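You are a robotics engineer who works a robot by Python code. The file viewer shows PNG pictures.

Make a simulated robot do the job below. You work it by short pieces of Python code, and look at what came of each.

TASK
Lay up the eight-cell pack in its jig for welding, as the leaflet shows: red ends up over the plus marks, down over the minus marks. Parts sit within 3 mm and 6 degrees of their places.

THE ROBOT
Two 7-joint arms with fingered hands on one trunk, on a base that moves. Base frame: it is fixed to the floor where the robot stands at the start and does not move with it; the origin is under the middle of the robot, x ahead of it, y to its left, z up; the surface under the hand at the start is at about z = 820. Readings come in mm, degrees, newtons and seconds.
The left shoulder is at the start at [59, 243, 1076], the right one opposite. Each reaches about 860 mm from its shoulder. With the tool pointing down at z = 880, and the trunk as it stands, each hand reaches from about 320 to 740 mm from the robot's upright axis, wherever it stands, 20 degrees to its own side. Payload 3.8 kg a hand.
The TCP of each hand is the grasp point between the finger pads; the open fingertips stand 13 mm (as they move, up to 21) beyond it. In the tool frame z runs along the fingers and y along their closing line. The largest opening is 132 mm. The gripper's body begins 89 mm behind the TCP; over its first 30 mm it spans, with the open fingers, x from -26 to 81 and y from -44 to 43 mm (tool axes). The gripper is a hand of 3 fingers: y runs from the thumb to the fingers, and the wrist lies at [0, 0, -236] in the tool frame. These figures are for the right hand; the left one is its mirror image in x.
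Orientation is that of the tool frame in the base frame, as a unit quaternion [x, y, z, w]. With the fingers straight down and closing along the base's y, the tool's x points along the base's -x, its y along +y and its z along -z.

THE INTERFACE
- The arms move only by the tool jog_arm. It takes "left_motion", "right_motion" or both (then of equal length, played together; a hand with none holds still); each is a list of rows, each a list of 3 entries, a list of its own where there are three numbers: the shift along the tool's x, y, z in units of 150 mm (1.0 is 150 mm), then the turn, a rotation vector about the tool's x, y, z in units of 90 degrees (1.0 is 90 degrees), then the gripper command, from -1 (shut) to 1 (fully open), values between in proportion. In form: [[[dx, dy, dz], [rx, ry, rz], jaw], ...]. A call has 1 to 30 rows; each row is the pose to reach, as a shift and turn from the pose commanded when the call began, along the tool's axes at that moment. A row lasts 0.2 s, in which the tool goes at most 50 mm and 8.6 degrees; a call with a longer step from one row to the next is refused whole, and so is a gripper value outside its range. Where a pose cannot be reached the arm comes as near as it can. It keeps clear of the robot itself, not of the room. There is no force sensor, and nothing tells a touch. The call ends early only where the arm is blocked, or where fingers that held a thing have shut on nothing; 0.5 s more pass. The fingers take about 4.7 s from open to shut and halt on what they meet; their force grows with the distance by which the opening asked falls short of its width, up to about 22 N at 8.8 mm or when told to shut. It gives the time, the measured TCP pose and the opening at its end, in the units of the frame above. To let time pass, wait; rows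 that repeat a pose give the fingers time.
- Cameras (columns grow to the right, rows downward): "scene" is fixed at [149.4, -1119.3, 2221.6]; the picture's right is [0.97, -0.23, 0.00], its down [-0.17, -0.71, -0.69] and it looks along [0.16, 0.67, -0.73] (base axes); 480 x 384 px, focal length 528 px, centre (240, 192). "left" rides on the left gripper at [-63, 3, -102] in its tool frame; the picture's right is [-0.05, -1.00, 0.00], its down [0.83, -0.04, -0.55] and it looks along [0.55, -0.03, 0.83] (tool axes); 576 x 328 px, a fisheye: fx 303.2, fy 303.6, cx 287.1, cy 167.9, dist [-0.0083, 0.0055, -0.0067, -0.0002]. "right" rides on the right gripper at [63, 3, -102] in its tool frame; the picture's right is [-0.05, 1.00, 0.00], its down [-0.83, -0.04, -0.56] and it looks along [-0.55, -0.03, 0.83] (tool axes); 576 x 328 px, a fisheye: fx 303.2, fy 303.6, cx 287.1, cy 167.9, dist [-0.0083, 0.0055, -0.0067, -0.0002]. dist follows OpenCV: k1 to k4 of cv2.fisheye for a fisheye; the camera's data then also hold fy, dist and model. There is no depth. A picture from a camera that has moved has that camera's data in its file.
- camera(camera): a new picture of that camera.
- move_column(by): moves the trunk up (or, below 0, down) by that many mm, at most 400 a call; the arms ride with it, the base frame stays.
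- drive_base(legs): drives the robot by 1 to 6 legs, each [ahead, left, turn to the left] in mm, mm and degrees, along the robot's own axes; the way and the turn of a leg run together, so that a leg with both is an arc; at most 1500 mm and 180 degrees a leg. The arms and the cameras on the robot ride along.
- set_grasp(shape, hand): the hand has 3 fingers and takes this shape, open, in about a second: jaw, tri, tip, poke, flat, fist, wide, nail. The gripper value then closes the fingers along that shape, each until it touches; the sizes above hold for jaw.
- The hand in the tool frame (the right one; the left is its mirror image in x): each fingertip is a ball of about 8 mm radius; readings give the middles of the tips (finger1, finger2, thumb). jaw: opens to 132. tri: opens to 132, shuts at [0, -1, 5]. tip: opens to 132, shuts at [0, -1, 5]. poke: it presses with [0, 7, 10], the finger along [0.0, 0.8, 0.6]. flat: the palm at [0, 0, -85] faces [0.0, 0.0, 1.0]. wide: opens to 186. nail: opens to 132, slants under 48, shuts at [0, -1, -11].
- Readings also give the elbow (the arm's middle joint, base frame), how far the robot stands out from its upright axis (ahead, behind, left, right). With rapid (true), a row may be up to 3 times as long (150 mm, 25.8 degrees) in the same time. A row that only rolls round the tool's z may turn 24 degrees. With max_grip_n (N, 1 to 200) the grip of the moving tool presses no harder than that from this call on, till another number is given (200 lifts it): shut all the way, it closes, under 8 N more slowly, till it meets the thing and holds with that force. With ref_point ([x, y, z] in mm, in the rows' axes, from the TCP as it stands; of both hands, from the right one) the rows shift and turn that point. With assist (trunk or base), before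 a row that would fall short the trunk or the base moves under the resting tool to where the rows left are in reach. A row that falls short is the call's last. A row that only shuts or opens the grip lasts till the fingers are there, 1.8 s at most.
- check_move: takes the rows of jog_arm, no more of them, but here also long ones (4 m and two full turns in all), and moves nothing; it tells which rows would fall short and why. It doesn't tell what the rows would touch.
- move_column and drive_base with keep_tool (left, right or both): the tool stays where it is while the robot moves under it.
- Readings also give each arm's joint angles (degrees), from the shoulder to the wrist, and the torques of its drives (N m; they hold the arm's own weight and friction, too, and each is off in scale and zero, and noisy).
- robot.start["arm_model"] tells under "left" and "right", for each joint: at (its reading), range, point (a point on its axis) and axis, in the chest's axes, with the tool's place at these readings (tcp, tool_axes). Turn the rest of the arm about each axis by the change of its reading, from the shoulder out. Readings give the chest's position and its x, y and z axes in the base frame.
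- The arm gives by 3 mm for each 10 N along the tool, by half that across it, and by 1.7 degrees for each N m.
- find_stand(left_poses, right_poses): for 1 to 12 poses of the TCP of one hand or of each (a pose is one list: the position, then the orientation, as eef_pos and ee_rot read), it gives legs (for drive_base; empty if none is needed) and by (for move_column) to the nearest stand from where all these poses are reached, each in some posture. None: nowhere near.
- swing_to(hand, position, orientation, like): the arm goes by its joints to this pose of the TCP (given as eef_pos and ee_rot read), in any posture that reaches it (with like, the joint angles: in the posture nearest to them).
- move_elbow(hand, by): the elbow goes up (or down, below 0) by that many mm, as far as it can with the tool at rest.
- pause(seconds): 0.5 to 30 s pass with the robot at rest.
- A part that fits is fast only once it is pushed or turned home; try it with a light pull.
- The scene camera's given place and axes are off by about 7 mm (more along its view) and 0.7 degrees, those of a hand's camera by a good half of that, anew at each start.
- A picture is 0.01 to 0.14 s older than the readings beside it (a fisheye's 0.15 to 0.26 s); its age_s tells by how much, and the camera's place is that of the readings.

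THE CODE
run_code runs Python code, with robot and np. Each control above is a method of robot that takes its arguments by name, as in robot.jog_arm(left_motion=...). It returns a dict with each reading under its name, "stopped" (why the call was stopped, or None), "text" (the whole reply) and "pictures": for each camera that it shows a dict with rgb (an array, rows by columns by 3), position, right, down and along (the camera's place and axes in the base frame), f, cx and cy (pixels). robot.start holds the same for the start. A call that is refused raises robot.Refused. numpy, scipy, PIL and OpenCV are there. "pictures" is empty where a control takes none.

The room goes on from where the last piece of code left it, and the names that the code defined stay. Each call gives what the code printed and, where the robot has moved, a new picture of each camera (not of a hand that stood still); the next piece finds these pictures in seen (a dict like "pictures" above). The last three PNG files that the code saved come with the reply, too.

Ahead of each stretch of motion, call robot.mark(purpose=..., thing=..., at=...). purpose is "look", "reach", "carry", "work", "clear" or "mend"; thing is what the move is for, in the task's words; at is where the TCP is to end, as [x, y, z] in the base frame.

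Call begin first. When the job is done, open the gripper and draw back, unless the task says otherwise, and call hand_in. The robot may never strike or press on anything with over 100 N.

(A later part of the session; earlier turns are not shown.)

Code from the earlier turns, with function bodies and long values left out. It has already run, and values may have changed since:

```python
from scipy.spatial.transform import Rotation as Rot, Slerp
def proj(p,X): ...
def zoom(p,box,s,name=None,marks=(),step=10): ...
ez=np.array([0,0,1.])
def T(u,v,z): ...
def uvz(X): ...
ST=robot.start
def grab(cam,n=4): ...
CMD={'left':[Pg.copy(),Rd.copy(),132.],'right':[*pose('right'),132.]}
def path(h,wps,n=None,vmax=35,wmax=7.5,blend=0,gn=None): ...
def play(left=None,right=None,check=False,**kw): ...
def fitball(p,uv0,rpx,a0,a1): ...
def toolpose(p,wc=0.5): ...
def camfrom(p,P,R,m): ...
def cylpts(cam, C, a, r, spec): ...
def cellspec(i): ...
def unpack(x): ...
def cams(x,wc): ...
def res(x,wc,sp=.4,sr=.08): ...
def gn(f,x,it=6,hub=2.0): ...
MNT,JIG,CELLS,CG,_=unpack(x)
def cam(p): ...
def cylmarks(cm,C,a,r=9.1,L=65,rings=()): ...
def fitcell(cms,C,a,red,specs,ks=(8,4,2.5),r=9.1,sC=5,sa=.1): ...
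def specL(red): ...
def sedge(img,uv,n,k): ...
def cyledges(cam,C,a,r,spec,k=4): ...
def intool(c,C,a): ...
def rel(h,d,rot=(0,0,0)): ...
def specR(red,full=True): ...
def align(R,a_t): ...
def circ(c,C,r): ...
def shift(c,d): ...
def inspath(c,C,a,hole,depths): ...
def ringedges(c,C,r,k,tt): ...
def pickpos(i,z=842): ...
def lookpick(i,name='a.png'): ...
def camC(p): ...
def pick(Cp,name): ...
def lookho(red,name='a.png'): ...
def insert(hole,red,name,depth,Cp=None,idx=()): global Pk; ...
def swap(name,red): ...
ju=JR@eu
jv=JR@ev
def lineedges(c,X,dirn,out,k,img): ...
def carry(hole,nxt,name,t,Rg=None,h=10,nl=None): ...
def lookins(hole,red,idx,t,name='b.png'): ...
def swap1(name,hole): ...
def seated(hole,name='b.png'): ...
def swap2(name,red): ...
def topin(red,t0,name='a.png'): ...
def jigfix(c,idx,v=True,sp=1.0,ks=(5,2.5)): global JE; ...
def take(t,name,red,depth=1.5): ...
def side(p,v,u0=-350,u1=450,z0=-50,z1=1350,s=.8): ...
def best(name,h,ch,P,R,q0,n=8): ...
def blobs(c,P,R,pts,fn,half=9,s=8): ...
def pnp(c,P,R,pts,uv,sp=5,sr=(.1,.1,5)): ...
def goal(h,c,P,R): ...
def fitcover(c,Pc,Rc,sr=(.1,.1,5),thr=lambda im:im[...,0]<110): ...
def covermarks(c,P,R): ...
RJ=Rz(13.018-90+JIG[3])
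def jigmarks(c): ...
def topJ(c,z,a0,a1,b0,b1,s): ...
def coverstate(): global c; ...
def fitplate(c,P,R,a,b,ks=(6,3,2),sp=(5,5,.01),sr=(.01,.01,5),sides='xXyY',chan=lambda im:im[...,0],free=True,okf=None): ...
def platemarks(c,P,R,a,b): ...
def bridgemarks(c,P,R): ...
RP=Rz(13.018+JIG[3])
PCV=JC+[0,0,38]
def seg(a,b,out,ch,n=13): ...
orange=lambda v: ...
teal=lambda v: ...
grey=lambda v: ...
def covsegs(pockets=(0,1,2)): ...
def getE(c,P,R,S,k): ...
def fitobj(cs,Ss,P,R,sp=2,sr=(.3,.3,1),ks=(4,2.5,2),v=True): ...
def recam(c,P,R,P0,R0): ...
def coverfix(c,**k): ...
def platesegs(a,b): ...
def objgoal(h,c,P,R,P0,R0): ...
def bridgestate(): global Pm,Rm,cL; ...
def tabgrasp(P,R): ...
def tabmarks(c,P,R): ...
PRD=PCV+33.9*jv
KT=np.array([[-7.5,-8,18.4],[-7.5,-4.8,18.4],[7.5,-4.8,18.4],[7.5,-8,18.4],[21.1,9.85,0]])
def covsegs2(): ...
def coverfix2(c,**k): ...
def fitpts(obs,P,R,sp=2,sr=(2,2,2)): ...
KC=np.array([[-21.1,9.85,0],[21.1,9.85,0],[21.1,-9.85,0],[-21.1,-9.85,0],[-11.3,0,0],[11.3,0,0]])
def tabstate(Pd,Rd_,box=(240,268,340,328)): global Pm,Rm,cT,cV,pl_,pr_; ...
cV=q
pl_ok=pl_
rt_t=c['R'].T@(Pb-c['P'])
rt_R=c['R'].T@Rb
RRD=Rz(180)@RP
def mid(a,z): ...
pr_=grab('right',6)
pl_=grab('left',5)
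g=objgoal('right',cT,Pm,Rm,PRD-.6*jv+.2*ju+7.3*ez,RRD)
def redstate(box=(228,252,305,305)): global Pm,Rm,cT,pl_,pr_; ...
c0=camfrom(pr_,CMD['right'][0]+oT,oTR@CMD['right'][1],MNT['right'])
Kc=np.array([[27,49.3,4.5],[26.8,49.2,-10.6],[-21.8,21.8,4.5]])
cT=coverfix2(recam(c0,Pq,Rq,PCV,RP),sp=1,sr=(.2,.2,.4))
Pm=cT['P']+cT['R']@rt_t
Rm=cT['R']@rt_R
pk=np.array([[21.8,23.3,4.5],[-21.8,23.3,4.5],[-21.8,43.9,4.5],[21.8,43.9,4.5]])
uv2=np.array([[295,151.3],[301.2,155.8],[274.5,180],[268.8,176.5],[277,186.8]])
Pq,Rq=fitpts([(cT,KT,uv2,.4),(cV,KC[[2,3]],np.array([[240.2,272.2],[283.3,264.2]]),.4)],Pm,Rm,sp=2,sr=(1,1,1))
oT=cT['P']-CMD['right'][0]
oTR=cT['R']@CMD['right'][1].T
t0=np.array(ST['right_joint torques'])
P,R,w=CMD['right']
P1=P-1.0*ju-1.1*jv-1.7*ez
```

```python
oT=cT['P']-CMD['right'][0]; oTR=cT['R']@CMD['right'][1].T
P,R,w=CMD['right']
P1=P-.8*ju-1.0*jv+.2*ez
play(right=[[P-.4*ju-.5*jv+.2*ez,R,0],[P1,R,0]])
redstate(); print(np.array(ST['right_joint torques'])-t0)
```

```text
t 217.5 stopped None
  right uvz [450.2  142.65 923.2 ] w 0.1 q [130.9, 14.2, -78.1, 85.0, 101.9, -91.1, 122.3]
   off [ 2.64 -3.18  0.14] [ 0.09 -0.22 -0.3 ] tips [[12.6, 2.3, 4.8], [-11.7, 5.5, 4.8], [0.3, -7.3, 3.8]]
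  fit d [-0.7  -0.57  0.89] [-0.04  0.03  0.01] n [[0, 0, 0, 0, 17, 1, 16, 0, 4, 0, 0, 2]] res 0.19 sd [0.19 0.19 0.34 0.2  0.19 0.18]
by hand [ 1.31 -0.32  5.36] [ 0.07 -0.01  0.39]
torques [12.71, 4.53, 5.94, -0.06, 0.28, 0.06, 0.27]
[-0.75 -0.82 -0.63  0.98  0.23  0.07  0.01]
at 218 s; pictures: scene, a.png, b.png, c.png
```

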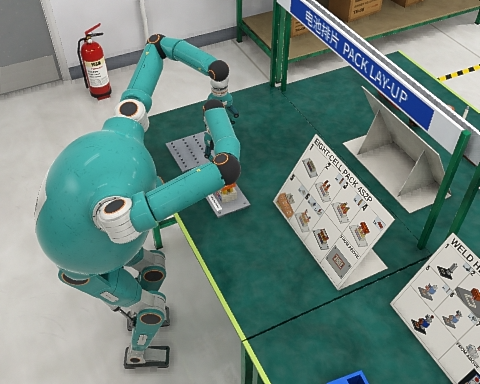

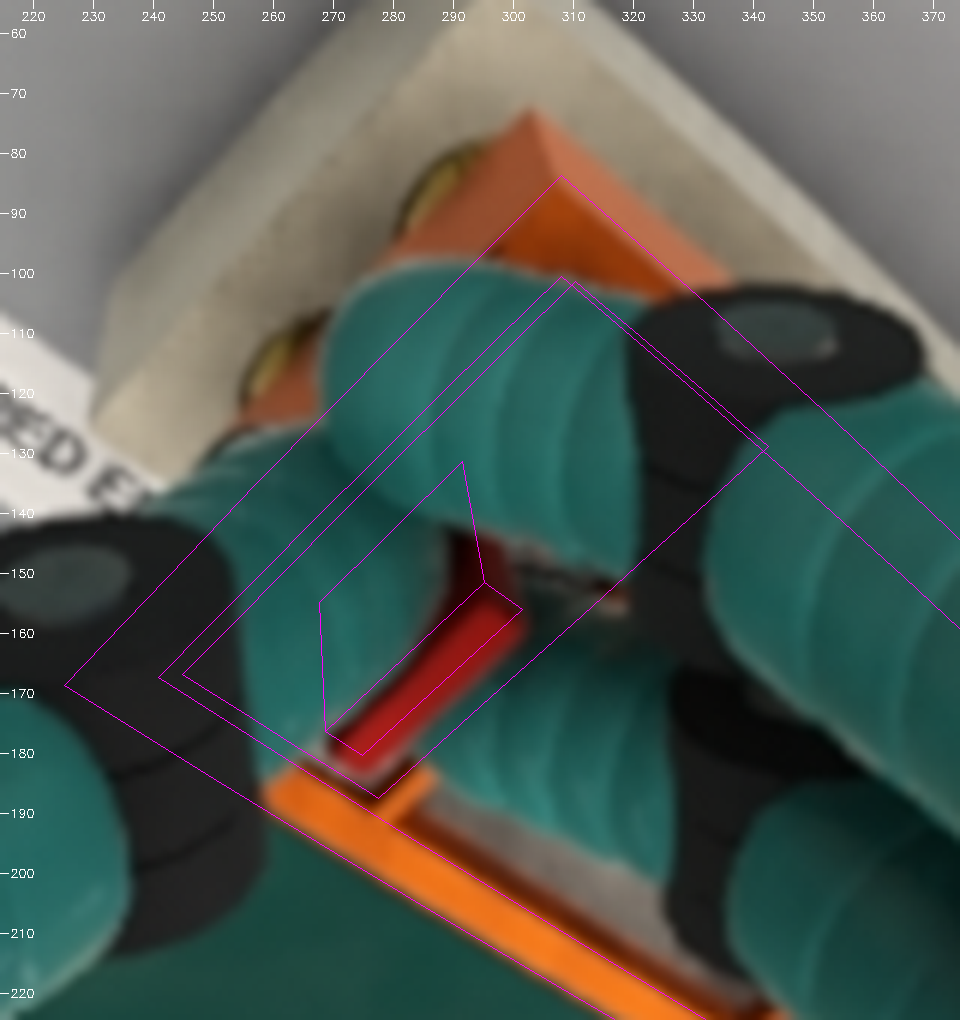

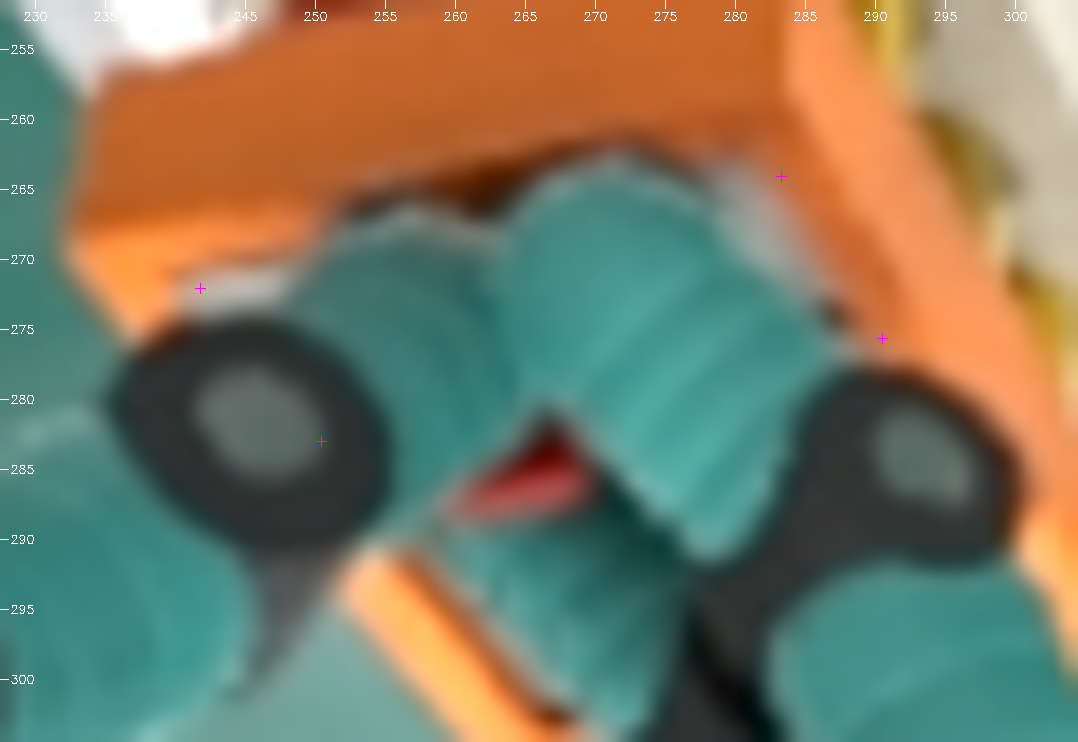

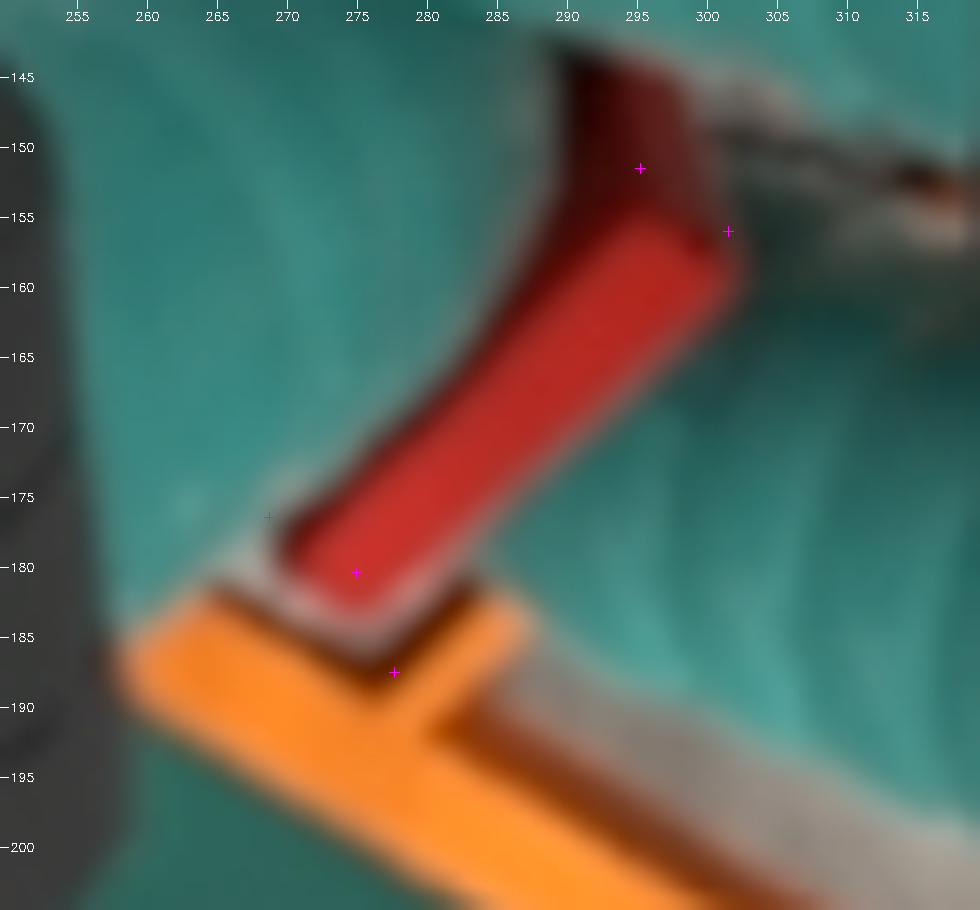

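```python
oT=cT['P']-CMD['right'][0]; oTR=cT['R']@CMD['right'][1].T
P,R,w=CMD['right']
P1=P+1.3*ez
robot.mark(purpose='mend',thing='red tab',at=list(map(float,P1)))
play(right=[[P+.7*ez,R,0],[P1,R,0]])
redstate(); print(np.array(ST['right_joint torques'])-t0)
```

```text
t 218.5 stopped None
  right uvz [449.13 144.65 923.6 ] w 0.1 q [131.0, 14.2, -78.0, 85.1, 102.0, -91.2, 122.3]
   off [ 1.56 -1.18 -0.76] [ 0.03  0.   -0.31] tips [[12.6, 2.3, 4.8], [-11.7, 5.5, 4.8], [0.3, -7.3, 3.8]]
  fit d [ 0.99 -0.57  0.63] [0.02 0.09 0.85] n [[1, 0, 0, 0, 16, 1, 14, 0, 4, 0, 0, 1]] res 0.12 sd [0.2  0.21 0.36 0.2  0.19 0.2 ]
by hand [0.82 0.25 5.98] [-0.01  0.01 -0.47]
torques [15.23, 5.27, 7.68, -1.12, 0.3, -0.19, 0.25]
[ 1.77 -0.08  1.11 -0.08  0.25 -0.18 -0.01]
at 218 s; pictures: scene, a.png, b.png, c.png
```

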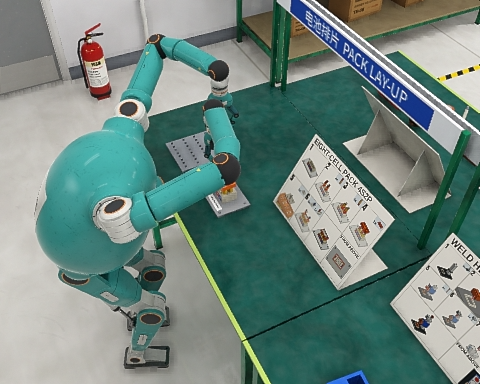

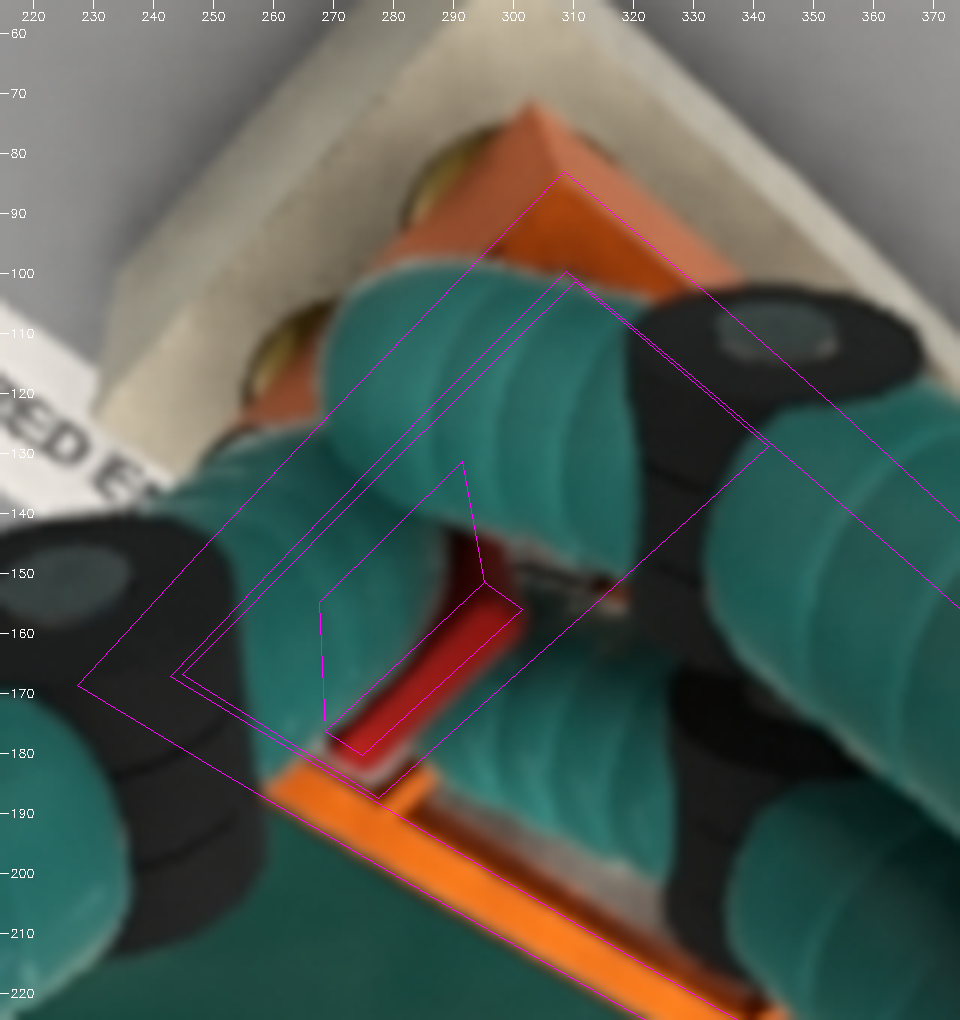

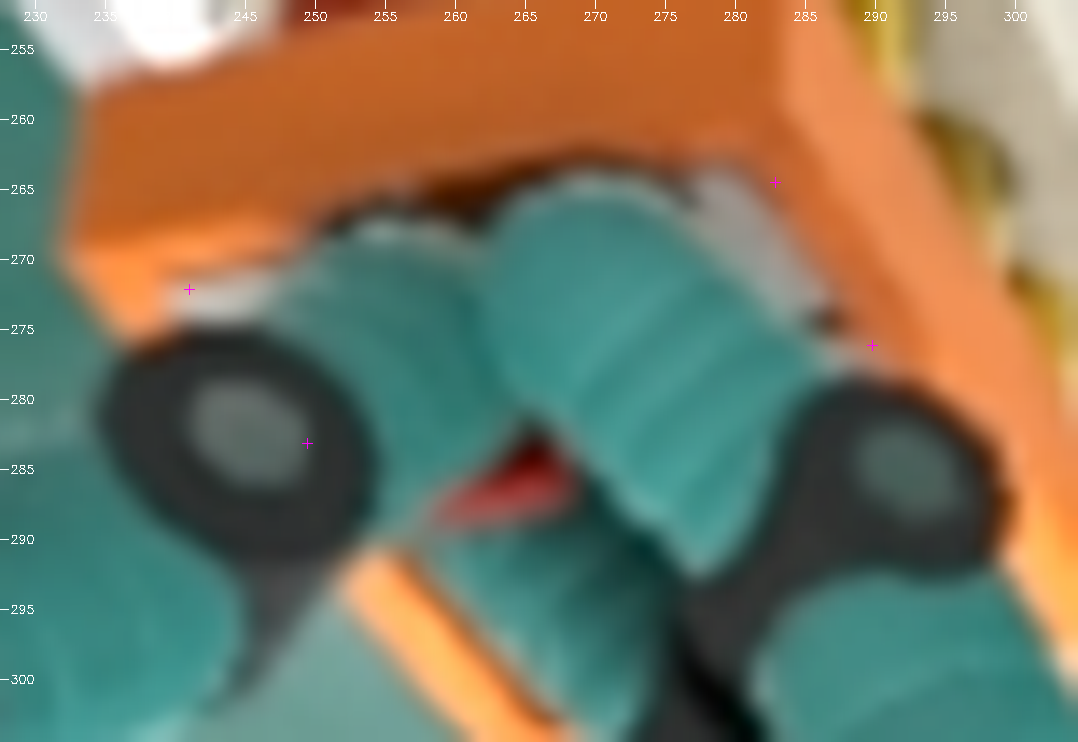

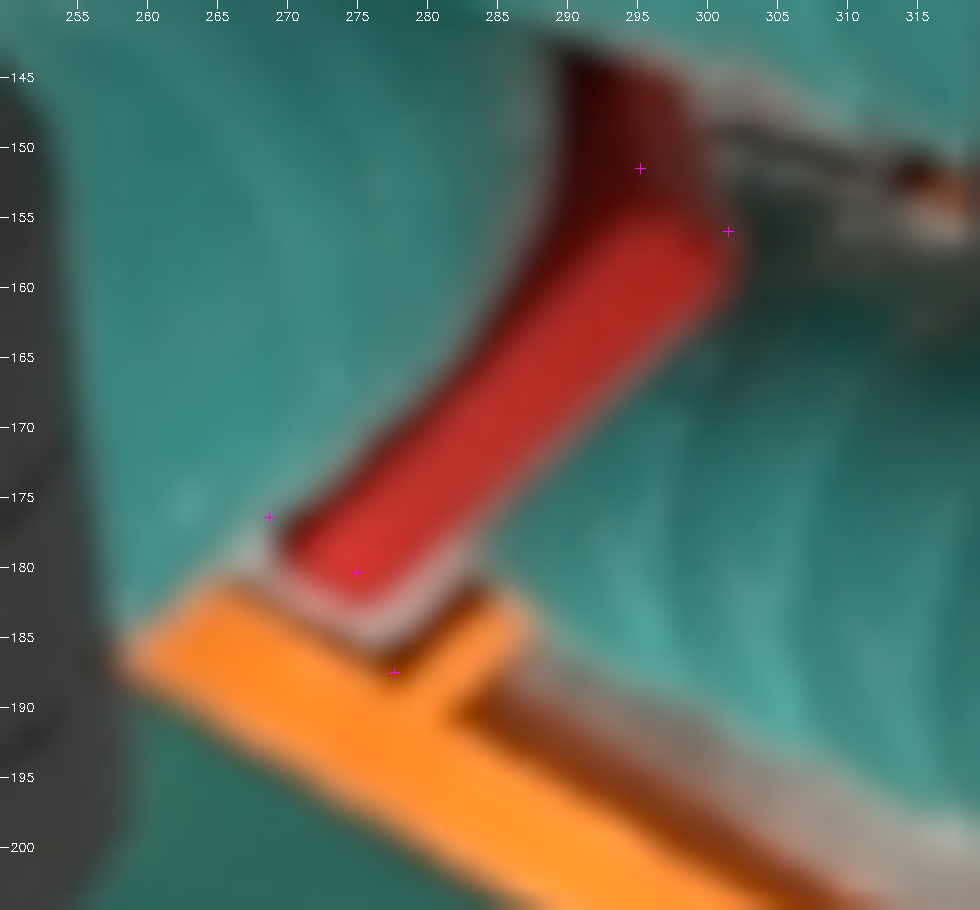

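```python
oT=cT['P']-CMD['right'][0]; oTR=cT['R']@CMD['right'][1].T
q=dict(cV); q['rgb']=pl_['rgb']; cV2=coverfix2(q,sp=1,sr=(.2,.2,.8))
print('pocket left',proj(cV2,PCV+pk@RP.T).round(1)); print('pocket right',proj(cT,PCV+pk@RP.T).round(1))
uv3=np.array([[296,153.7],[302.6,158.3],[275.2,184],[268.8,179.7],[276.2,186.7]])
Pq,Rq=fitpts([(cT,KT,uv3,.4),(cV2,KC[[2,3]],np.array([[238.6,271.8],[280.5,263.3]]),.4)],Pm,Rm,sp=3,sr=(6,6,2))
print(uvz(Pq-PRD),uvz(Rot.from_matrix(Rq@RRD.T).as_rotvec(degrees=True)))
for k in KC[:4]: print(k, (RP.T@(Pq+Rq@k-PCV)).round(1))
print('tips', [ (RP.T@(cT['P']+cT['R']@np.array(t)-PCV)).round(1) for t in ST['right_fingertips']])
zoom(pl_,(222,240,322,320),11,'a.png',covermarks(cV2,PCV,RJ),step=5)
zoom(pr_,(215,55,385,255),5,'b.png',tabmarks(cT,Pq,Rq)+covermarks(cT,PCV,RJ))
```

```text
fit d [ 0.67  0.48 -0.21] [-0.03 -0.07  2.8 ] n [[1, 0, 1, 0, 1, 3, 0, 0, 4, 1, 1, 6]] res 0.20 sd [0.29 0.71 0.6  0.2  0.19 0.64]
pocket left [[289.  274.4]
 [248.7 283. ]
 [238.8 271.8]
 [280.5 262.4]]
pocket right [[343.  128.4]
 [277.4 188.4]
 [243.4 167.5]
 [309.4 100.2]]
  pts res [-0.4  1.4 -1.5  0.2  0.9 -3.3  1.3 -1.4 -0.8  0.2  1.1  3.  -1.5  1.9] sd [0.27 0.52 0.61 0.59 0.36 0.42]
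[0.33 0.93 6.13] [ 4.07  0.14 -0.4 ]
[-21.1    9.85   0.  ] [21.4 24.9  5.4]
[21.1   9.85  0.  ] [-20.8  25.1   5.5]
[21.1  -9.85  0.  ] [-20.7  44.8   6.9]
[-21.1   -9.85   0.  ] [21.5 44.5  6.8]
tips [array([16.5, 50.9, 17.3]), array([ 1.6, 31.6, 19.2]), array([ 1.1, 49.1, 18.4])]
at 218 s; pictures: a.png, b.png
```

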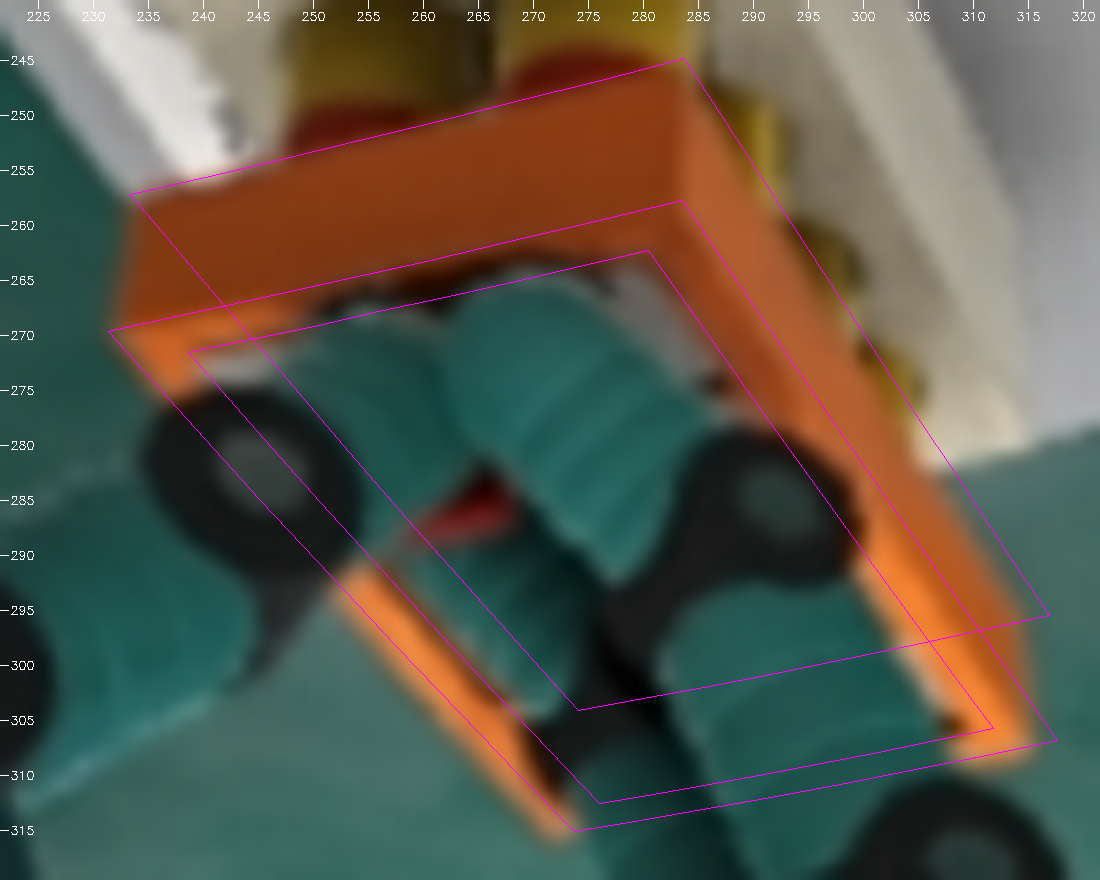

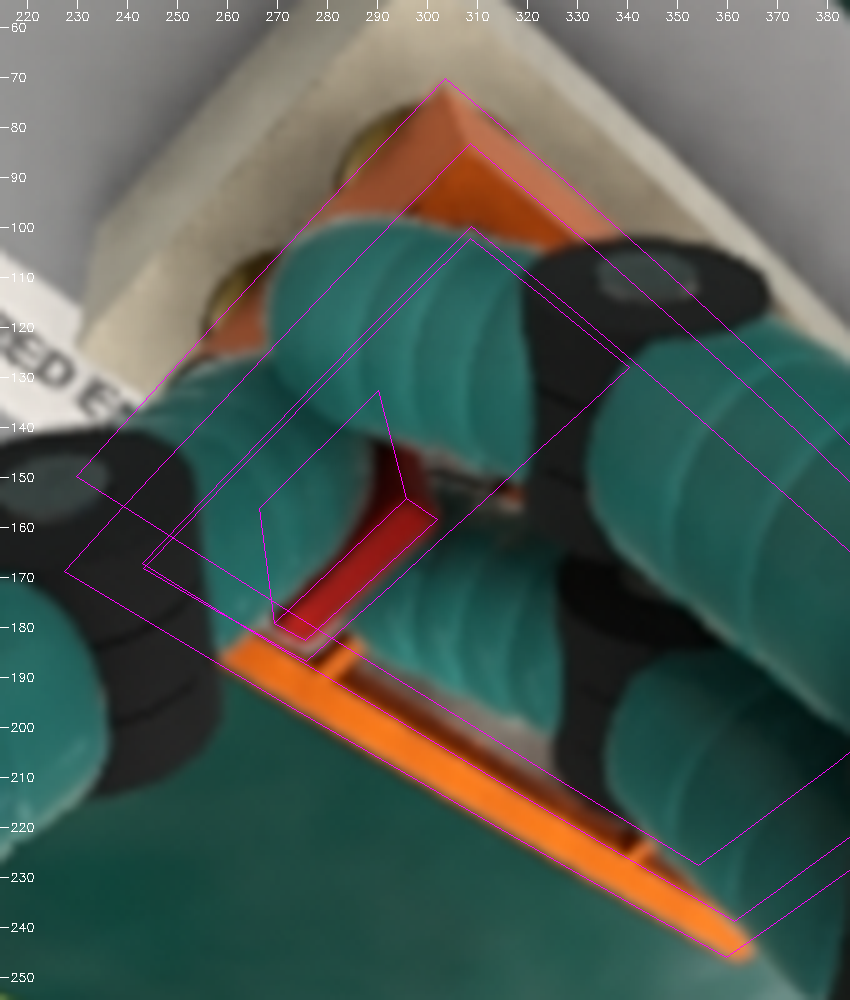

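```python
rt_t=cT['R'].T@(Pq-cT['P']); rt_R=cT['R'].T@Rq
P,R,w=CMD['right']
P1=P-1.2*jv+.2*ju+.2*ez
robot.mark(purpose='mend',thing='red tab',at=list(map(float,P1)))
play(right=[[P+(P1-P)*.5,R,0],[P1,R,0]])
redstate(); print(np.array(ST['right_joint torques'])-t0)
```

```text
t 219.1 stopped None
  right uvz [448.2 142.4 922.2] w 0.1 q [130.9, 14.4, -78.0, 85.2, 102.0, -91.2, 122.2]
   off [ 0.43 -2.23 -2.36] [ 0.03  0.01 -0.15] tips [[12.6, 2.3, 4.8], [-11.7, 5.5, 4.8], [-0.1, -8.2, 4.5]]
  fit d [ 0.27 -0.39  0.05] [0.07 0.03 0.17] n [[2, 0, 0, 0, 16, 1, 13, 0, 4, 0, 0, 2]] res 0.11 sd [0.18 0.19 0.34 0.19 0.18 0.18]
by hand [0.36 0.12 6.25] [ 4.04  0.21 -0.57]
torques [14.7, 5.59, 6.69, -1.05, 0.04, -0.16, 0.25]
[ 1.24  0.24  0.12 -0.01 -0.01 -0.15 -0.01]
at 219 s; pictures: scene, a.png, b.png, c.png
```

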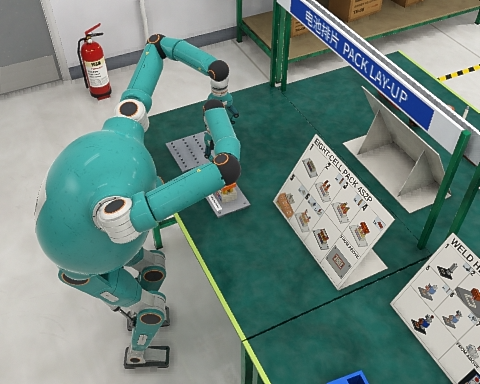

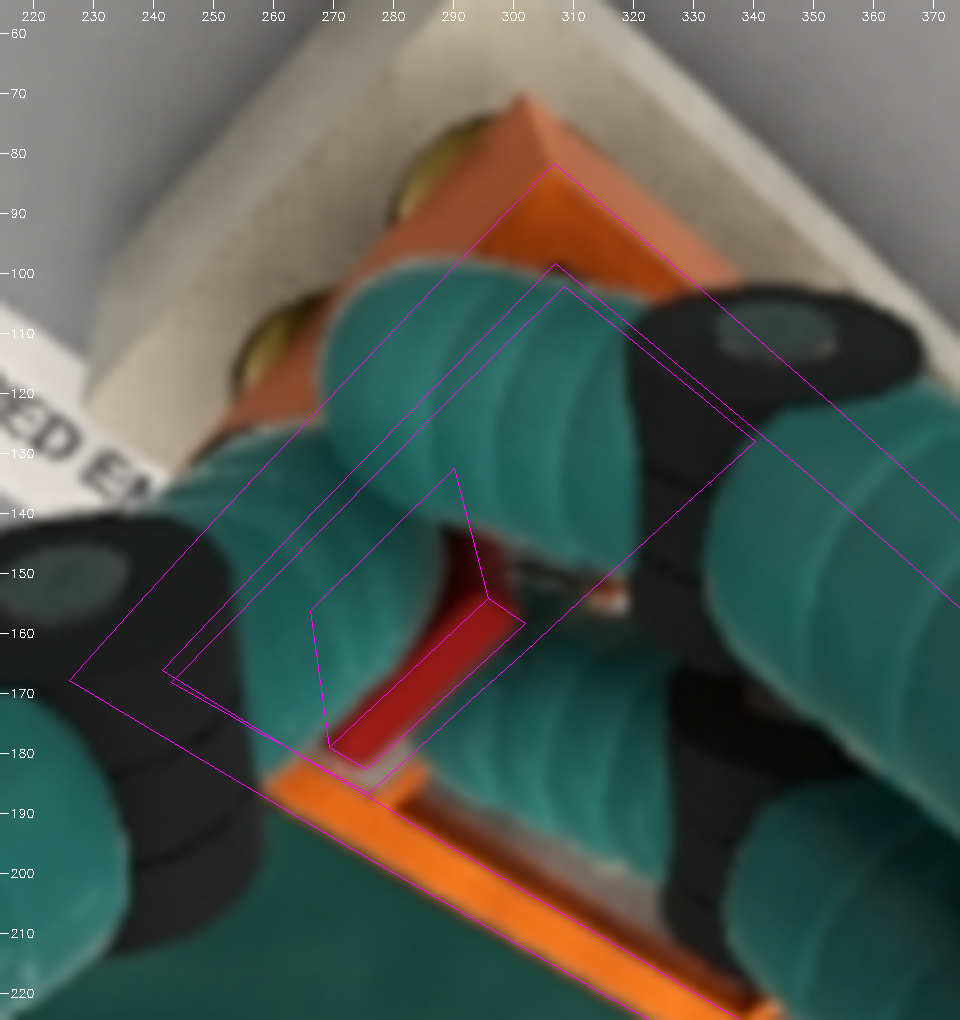

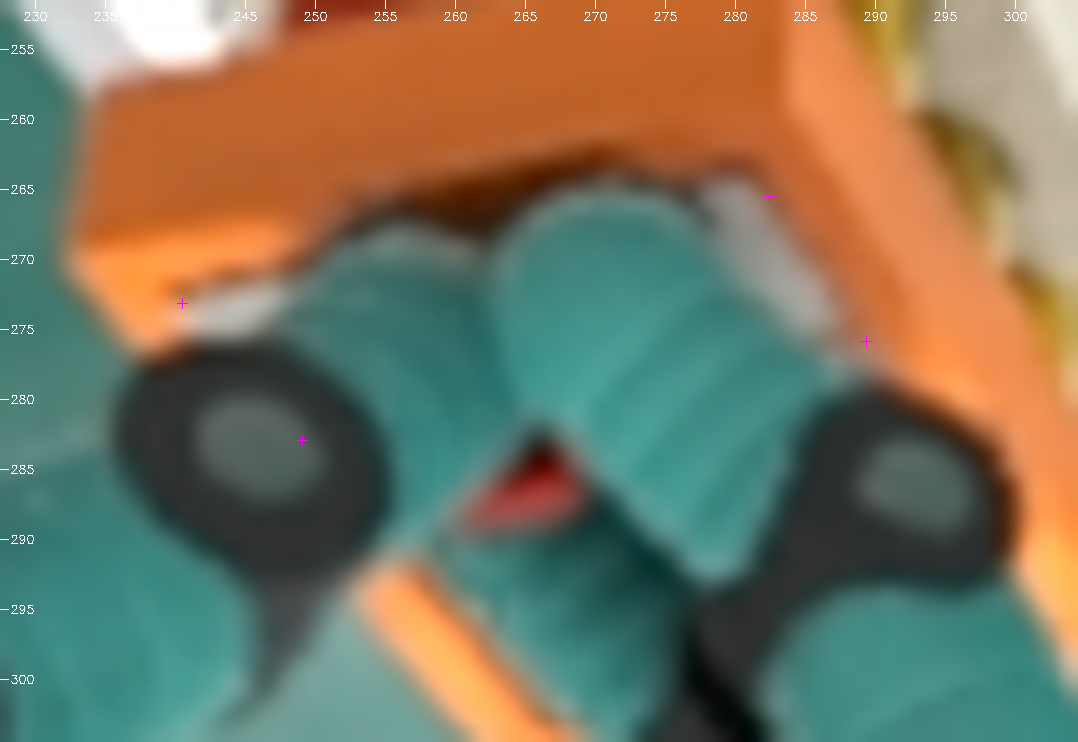

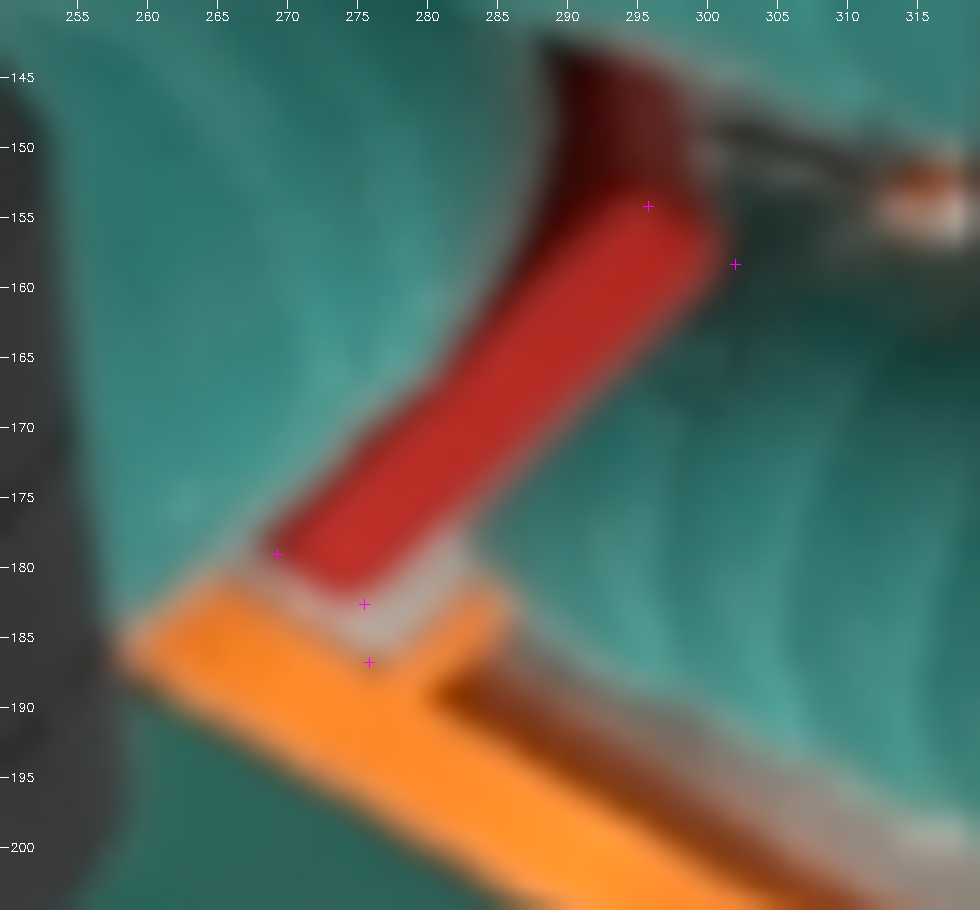

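```python
oT=cT['P']-CMD['right'][0]; oTR=cT['R']@CMD['right'][1].T
P,R,w=CMD['right']
P1=P-2.8*ez+.1*jv
robot.mark(purpose='carry',thing='red tab',at=list(map(float,P1)))
play(right=[[P+(P1-P)*a,R,0] for a in (.35,.7,1)])
redstate(); print(np.array(ST['right_joint torques'])-t0)
print('tips', [ (RP.T@(cT['P']+cT['R']@np.array(t)-PCV)).round(1) for t in ST['right_fingertips']])
```

```text
t 220.1 stopped None
  right uvz [450.14 140.61 920.3 ] w 0.1 q [130.6, 14.3, -78.2, 85.3, 101.7, -91.0, 122.3]
   off [ 2.38 -4.12 -1.46] [-0.02 -0.25 -0.2 ] tips [[12.6, 2.3, 4.8], [-11.7, 5.5, 4.8], [-0.1, -8.2, 4.5]]
  fit d [-0.    0.3  -0.98] [ 0.02 -0.03  0.08] n [[1, 0, 0, 0, 17, 0, 16, 0, 4, 0, 0, 1]] res 0.14 sd [0.19 0.25 0.32 0.19 0.19 0.18]
by hand [ 0.42 -0.09  4.45] [ 4.07  0.22 -0.66]
torques [15.31, 5.02, 6.58, -1.13, 0.07, -0.2, 0.24]
[ 1.85 -0.33  0.01 -0.09  0.02 -0.19 -0.02]
tips [array([16.7, 49.9, 15.6]), array([ 1.7, 30.6, 17.5]), array([ 0.3, 48.4, 16. ])]
at 220 s; pictures: scene, right, a.png, b.png, c.png
```

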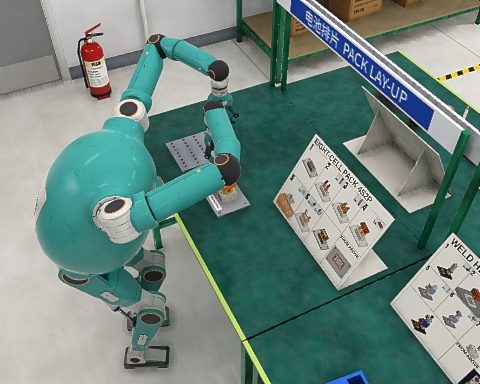

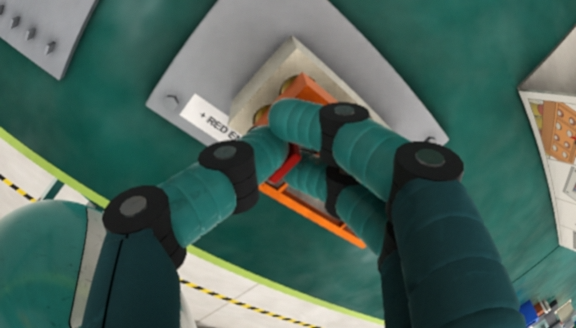

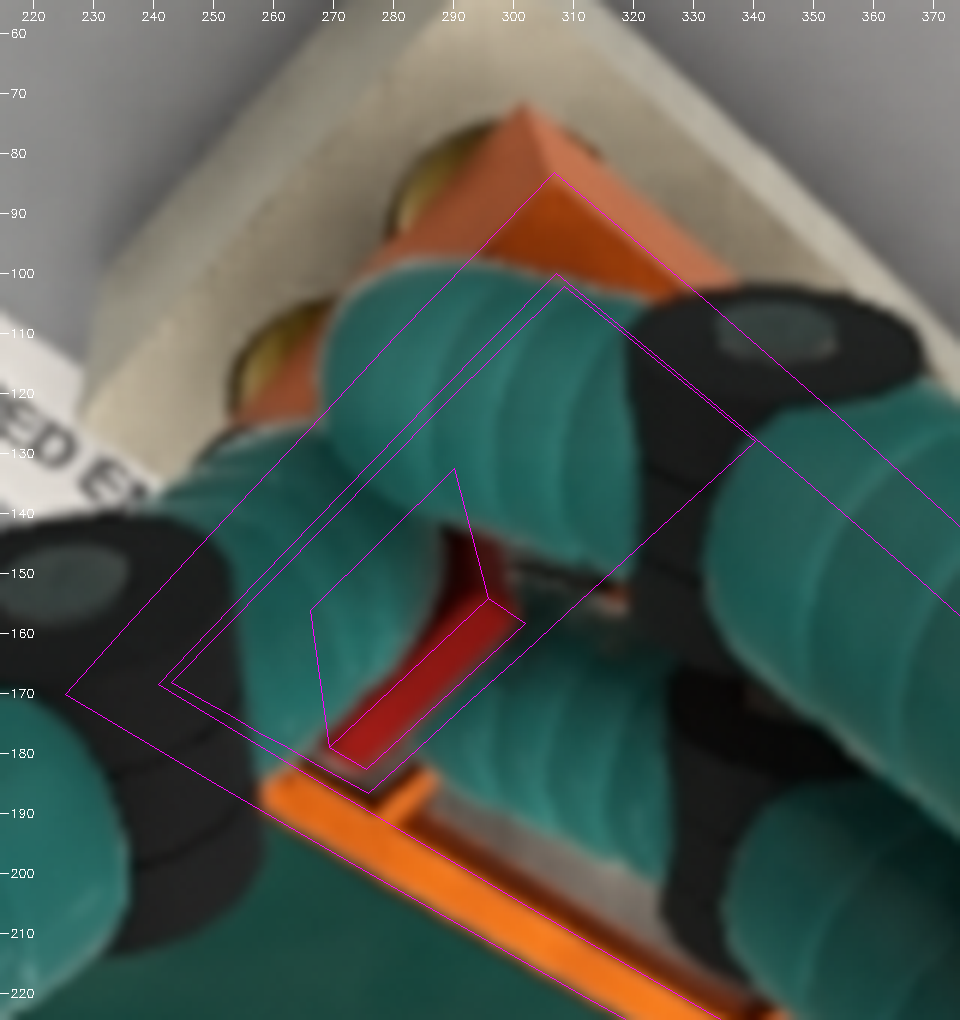

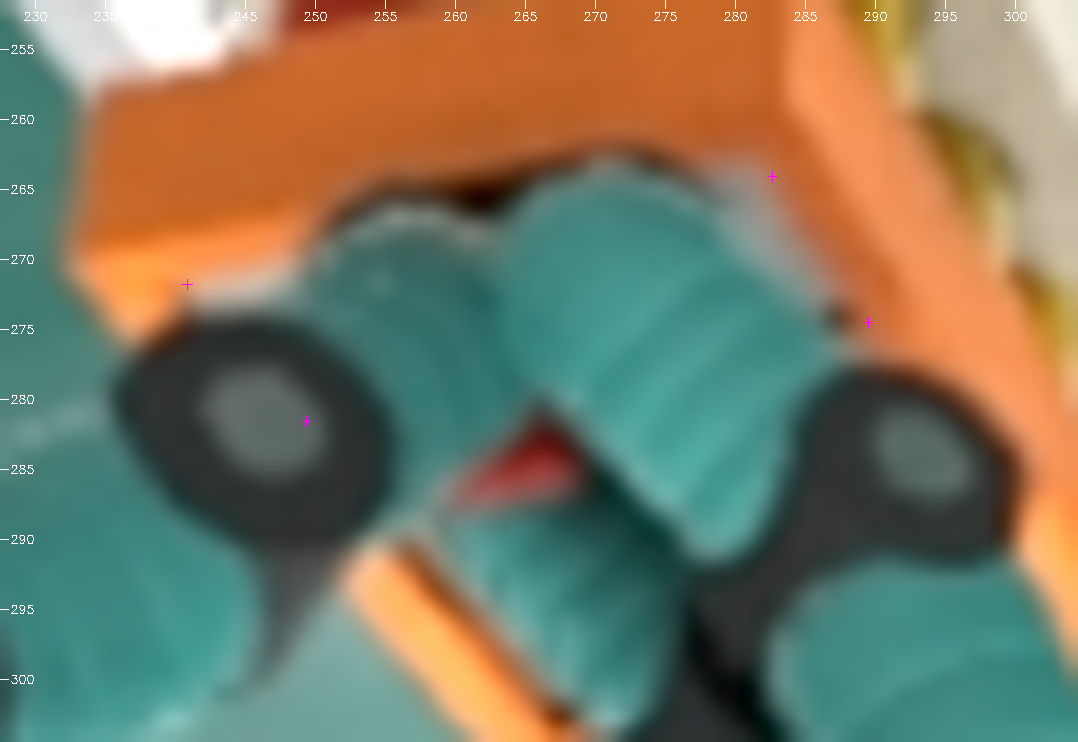

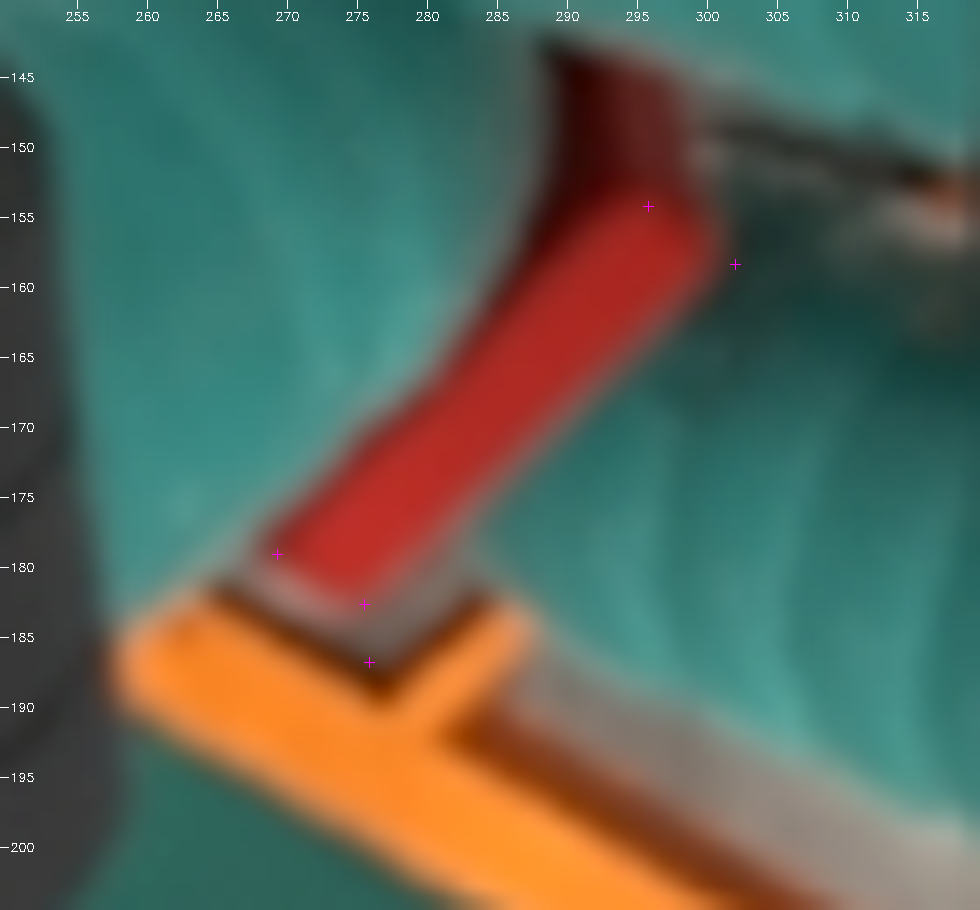

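```python
oT=cT['P']-CMD['right'][0]; oTR=cT['R']@CMD['right'][1].T
P,R,w=CMD['right']
P1=P-.8*ez
play(right=[[P1,R,0]])
print(np.array(ST['right_joint torques'])-t0)
robot.mark(purpose='clear',thing='red tab',at=list(map(float,P1+40*ez)))
play(right=[[P1,R,12]])
print(np.array(ST['right_joint torques'])-t0)
pl_=grab('left',5); pr_=grab('right',4)
zoom(pl_,(220,235,330,328),9,'b.png',step=10)
zoom(pr_,(200,60,400,260),5,'a.png',step=10)
```

```text
t 220.4 stopped None
  right uvz [450.05 140.64 920.4 ] w 0.1 q [130.6, 14.3, -78.2, 85.3, 101.7, -91.0, 122.3]
   off [ 2.28 -4.09 -0.56] [-0.02 -0.25 -0.2 ] tips [[12.6, 2.3, 4.8], [-11.7, 5.5, 4.8], [-0.1, -8.2, 4.5]]
[ 1.67  0.    0.56  0.11  0.06 -0.15  0.03]
t 221.9 stopped None
  right uvz [449.06 141.69 921.3 ] w 12.6 q [130.5, 14.3, -78.3, 85.4, 101.6, -90.9, 122.3]
   off [ 1.29 -3.04  0.34] [-0.02 -0.25 -0.2 ] tips [[12.2, 14.6, 4.1], [-12.5, 14.2, 6.7], [-0.1, -15.7, 4.2]]
[ 2.1   0.28  0.71 -0.17  0.06 -0.1   0.01]
at 222 s; pictures: scene, right, b.png, a.png
```

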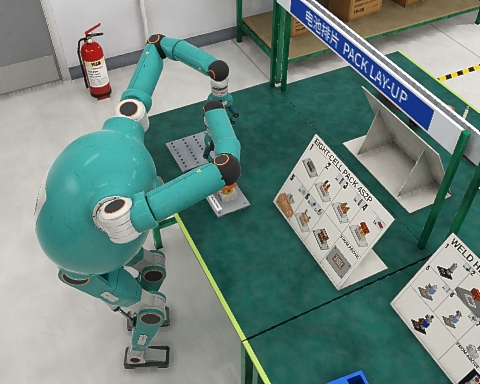

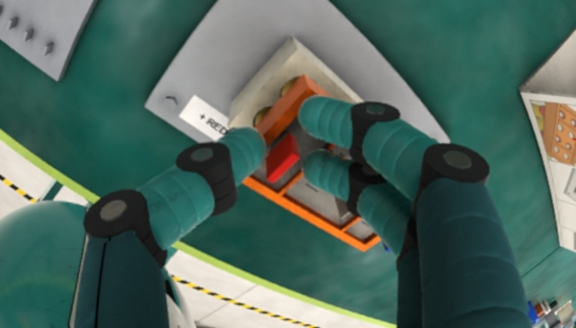

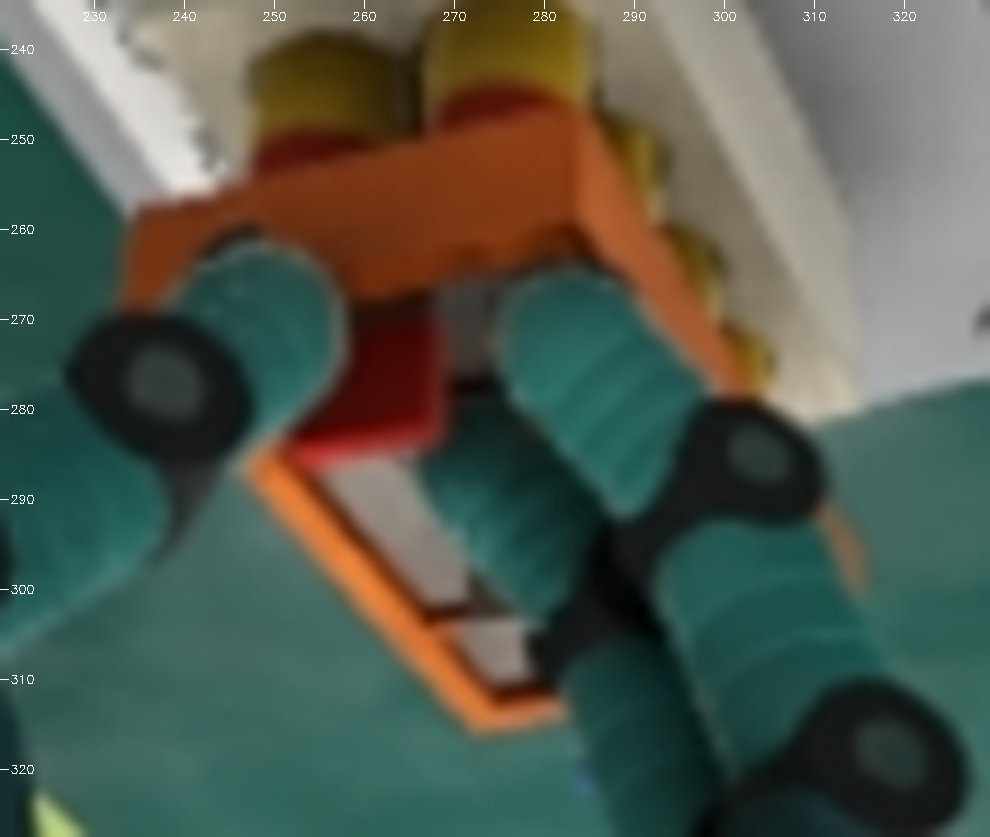

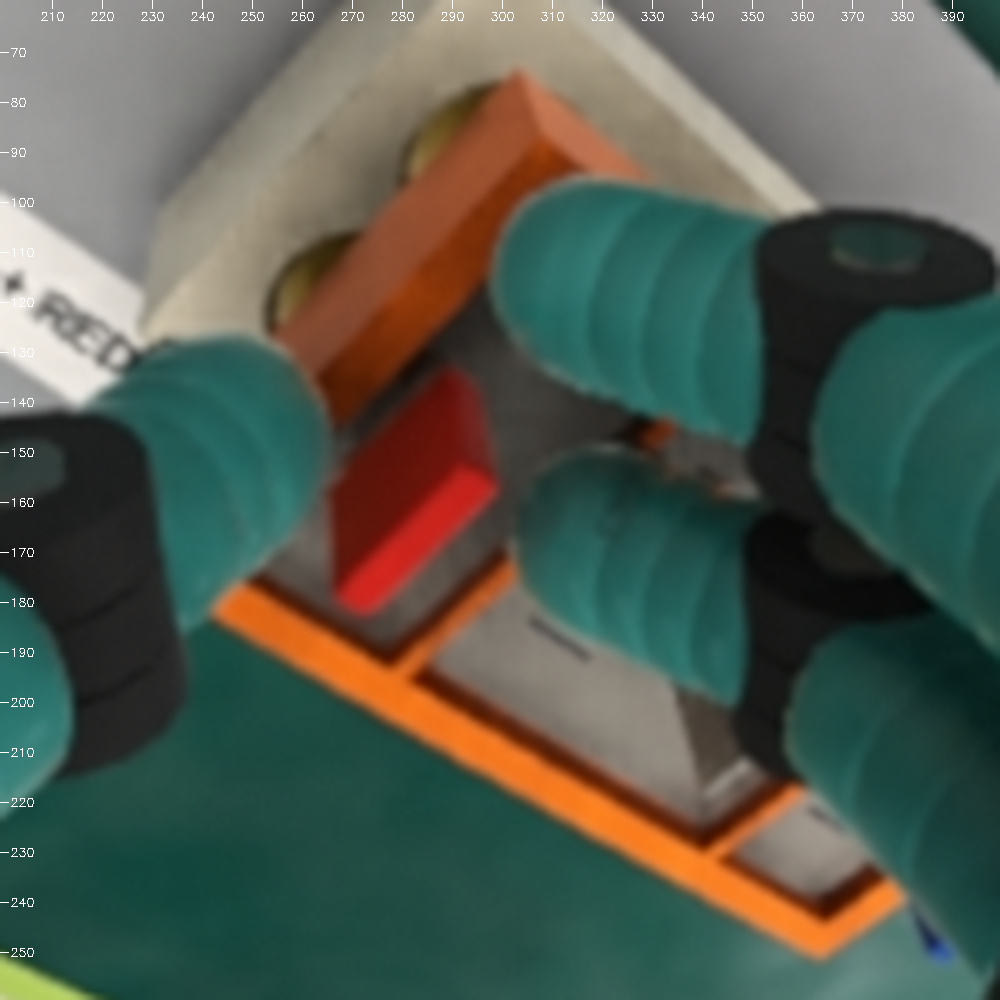

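```python
P,R,w=CMD['right']
Pe=T(485,108,1035)
pre=[[P+z*ez,R,12] for z in (3,9,18,30)]
S0=P+30*ez
pp=pre+[[S0+(Pe-S0)*np.array([a**1.5,a**1.5,a]),R,12+68*b] for a,b in zip((.2,.42,.62,.8,.92,.98,1),(.15,.3,.45,.6,.75,.9,1))]
r=play(right=pp,check=True)
if 'every row is in reach' in r['text']:
    robot.mark(purpose='clear',thing='red tab',at=list(map(float,Pe)))
    play(right=pp,max_grip_n=200)
    pl_=grab('left',6); pr_=grab('right',6)
    zoom(pl_,(210,205,340,328),8,'b.png',step=10)
    zoom(pr_,(210,60,380,220),6,'a.png',step=10)
```

```text
11 every row is in reach
right fingertips at the last pose, as now bent (base frame): [[468.0, 214.0, 1030.0], [455.0, 194.0, 1031.0], [436.0, 220.0, 1030.0]]
t 224.6 stopped None
  right uvz [ 486.24  106.3  1035.9 ] w 78.4 q [138.6, 18.8, -72.5, 73.1, 108.1, -101.7, 110.0]
   off [ 1.24 -1.7   0.9 ] [ 0.09 -0.21 -0.2 ] tips [[11.9, 47.4, 6.2], [-11.3, 48.6, 4.9], [-0.6, -49.6, 4.5]]
at 225 s; pictures: scene, right, b.png, a.png
```

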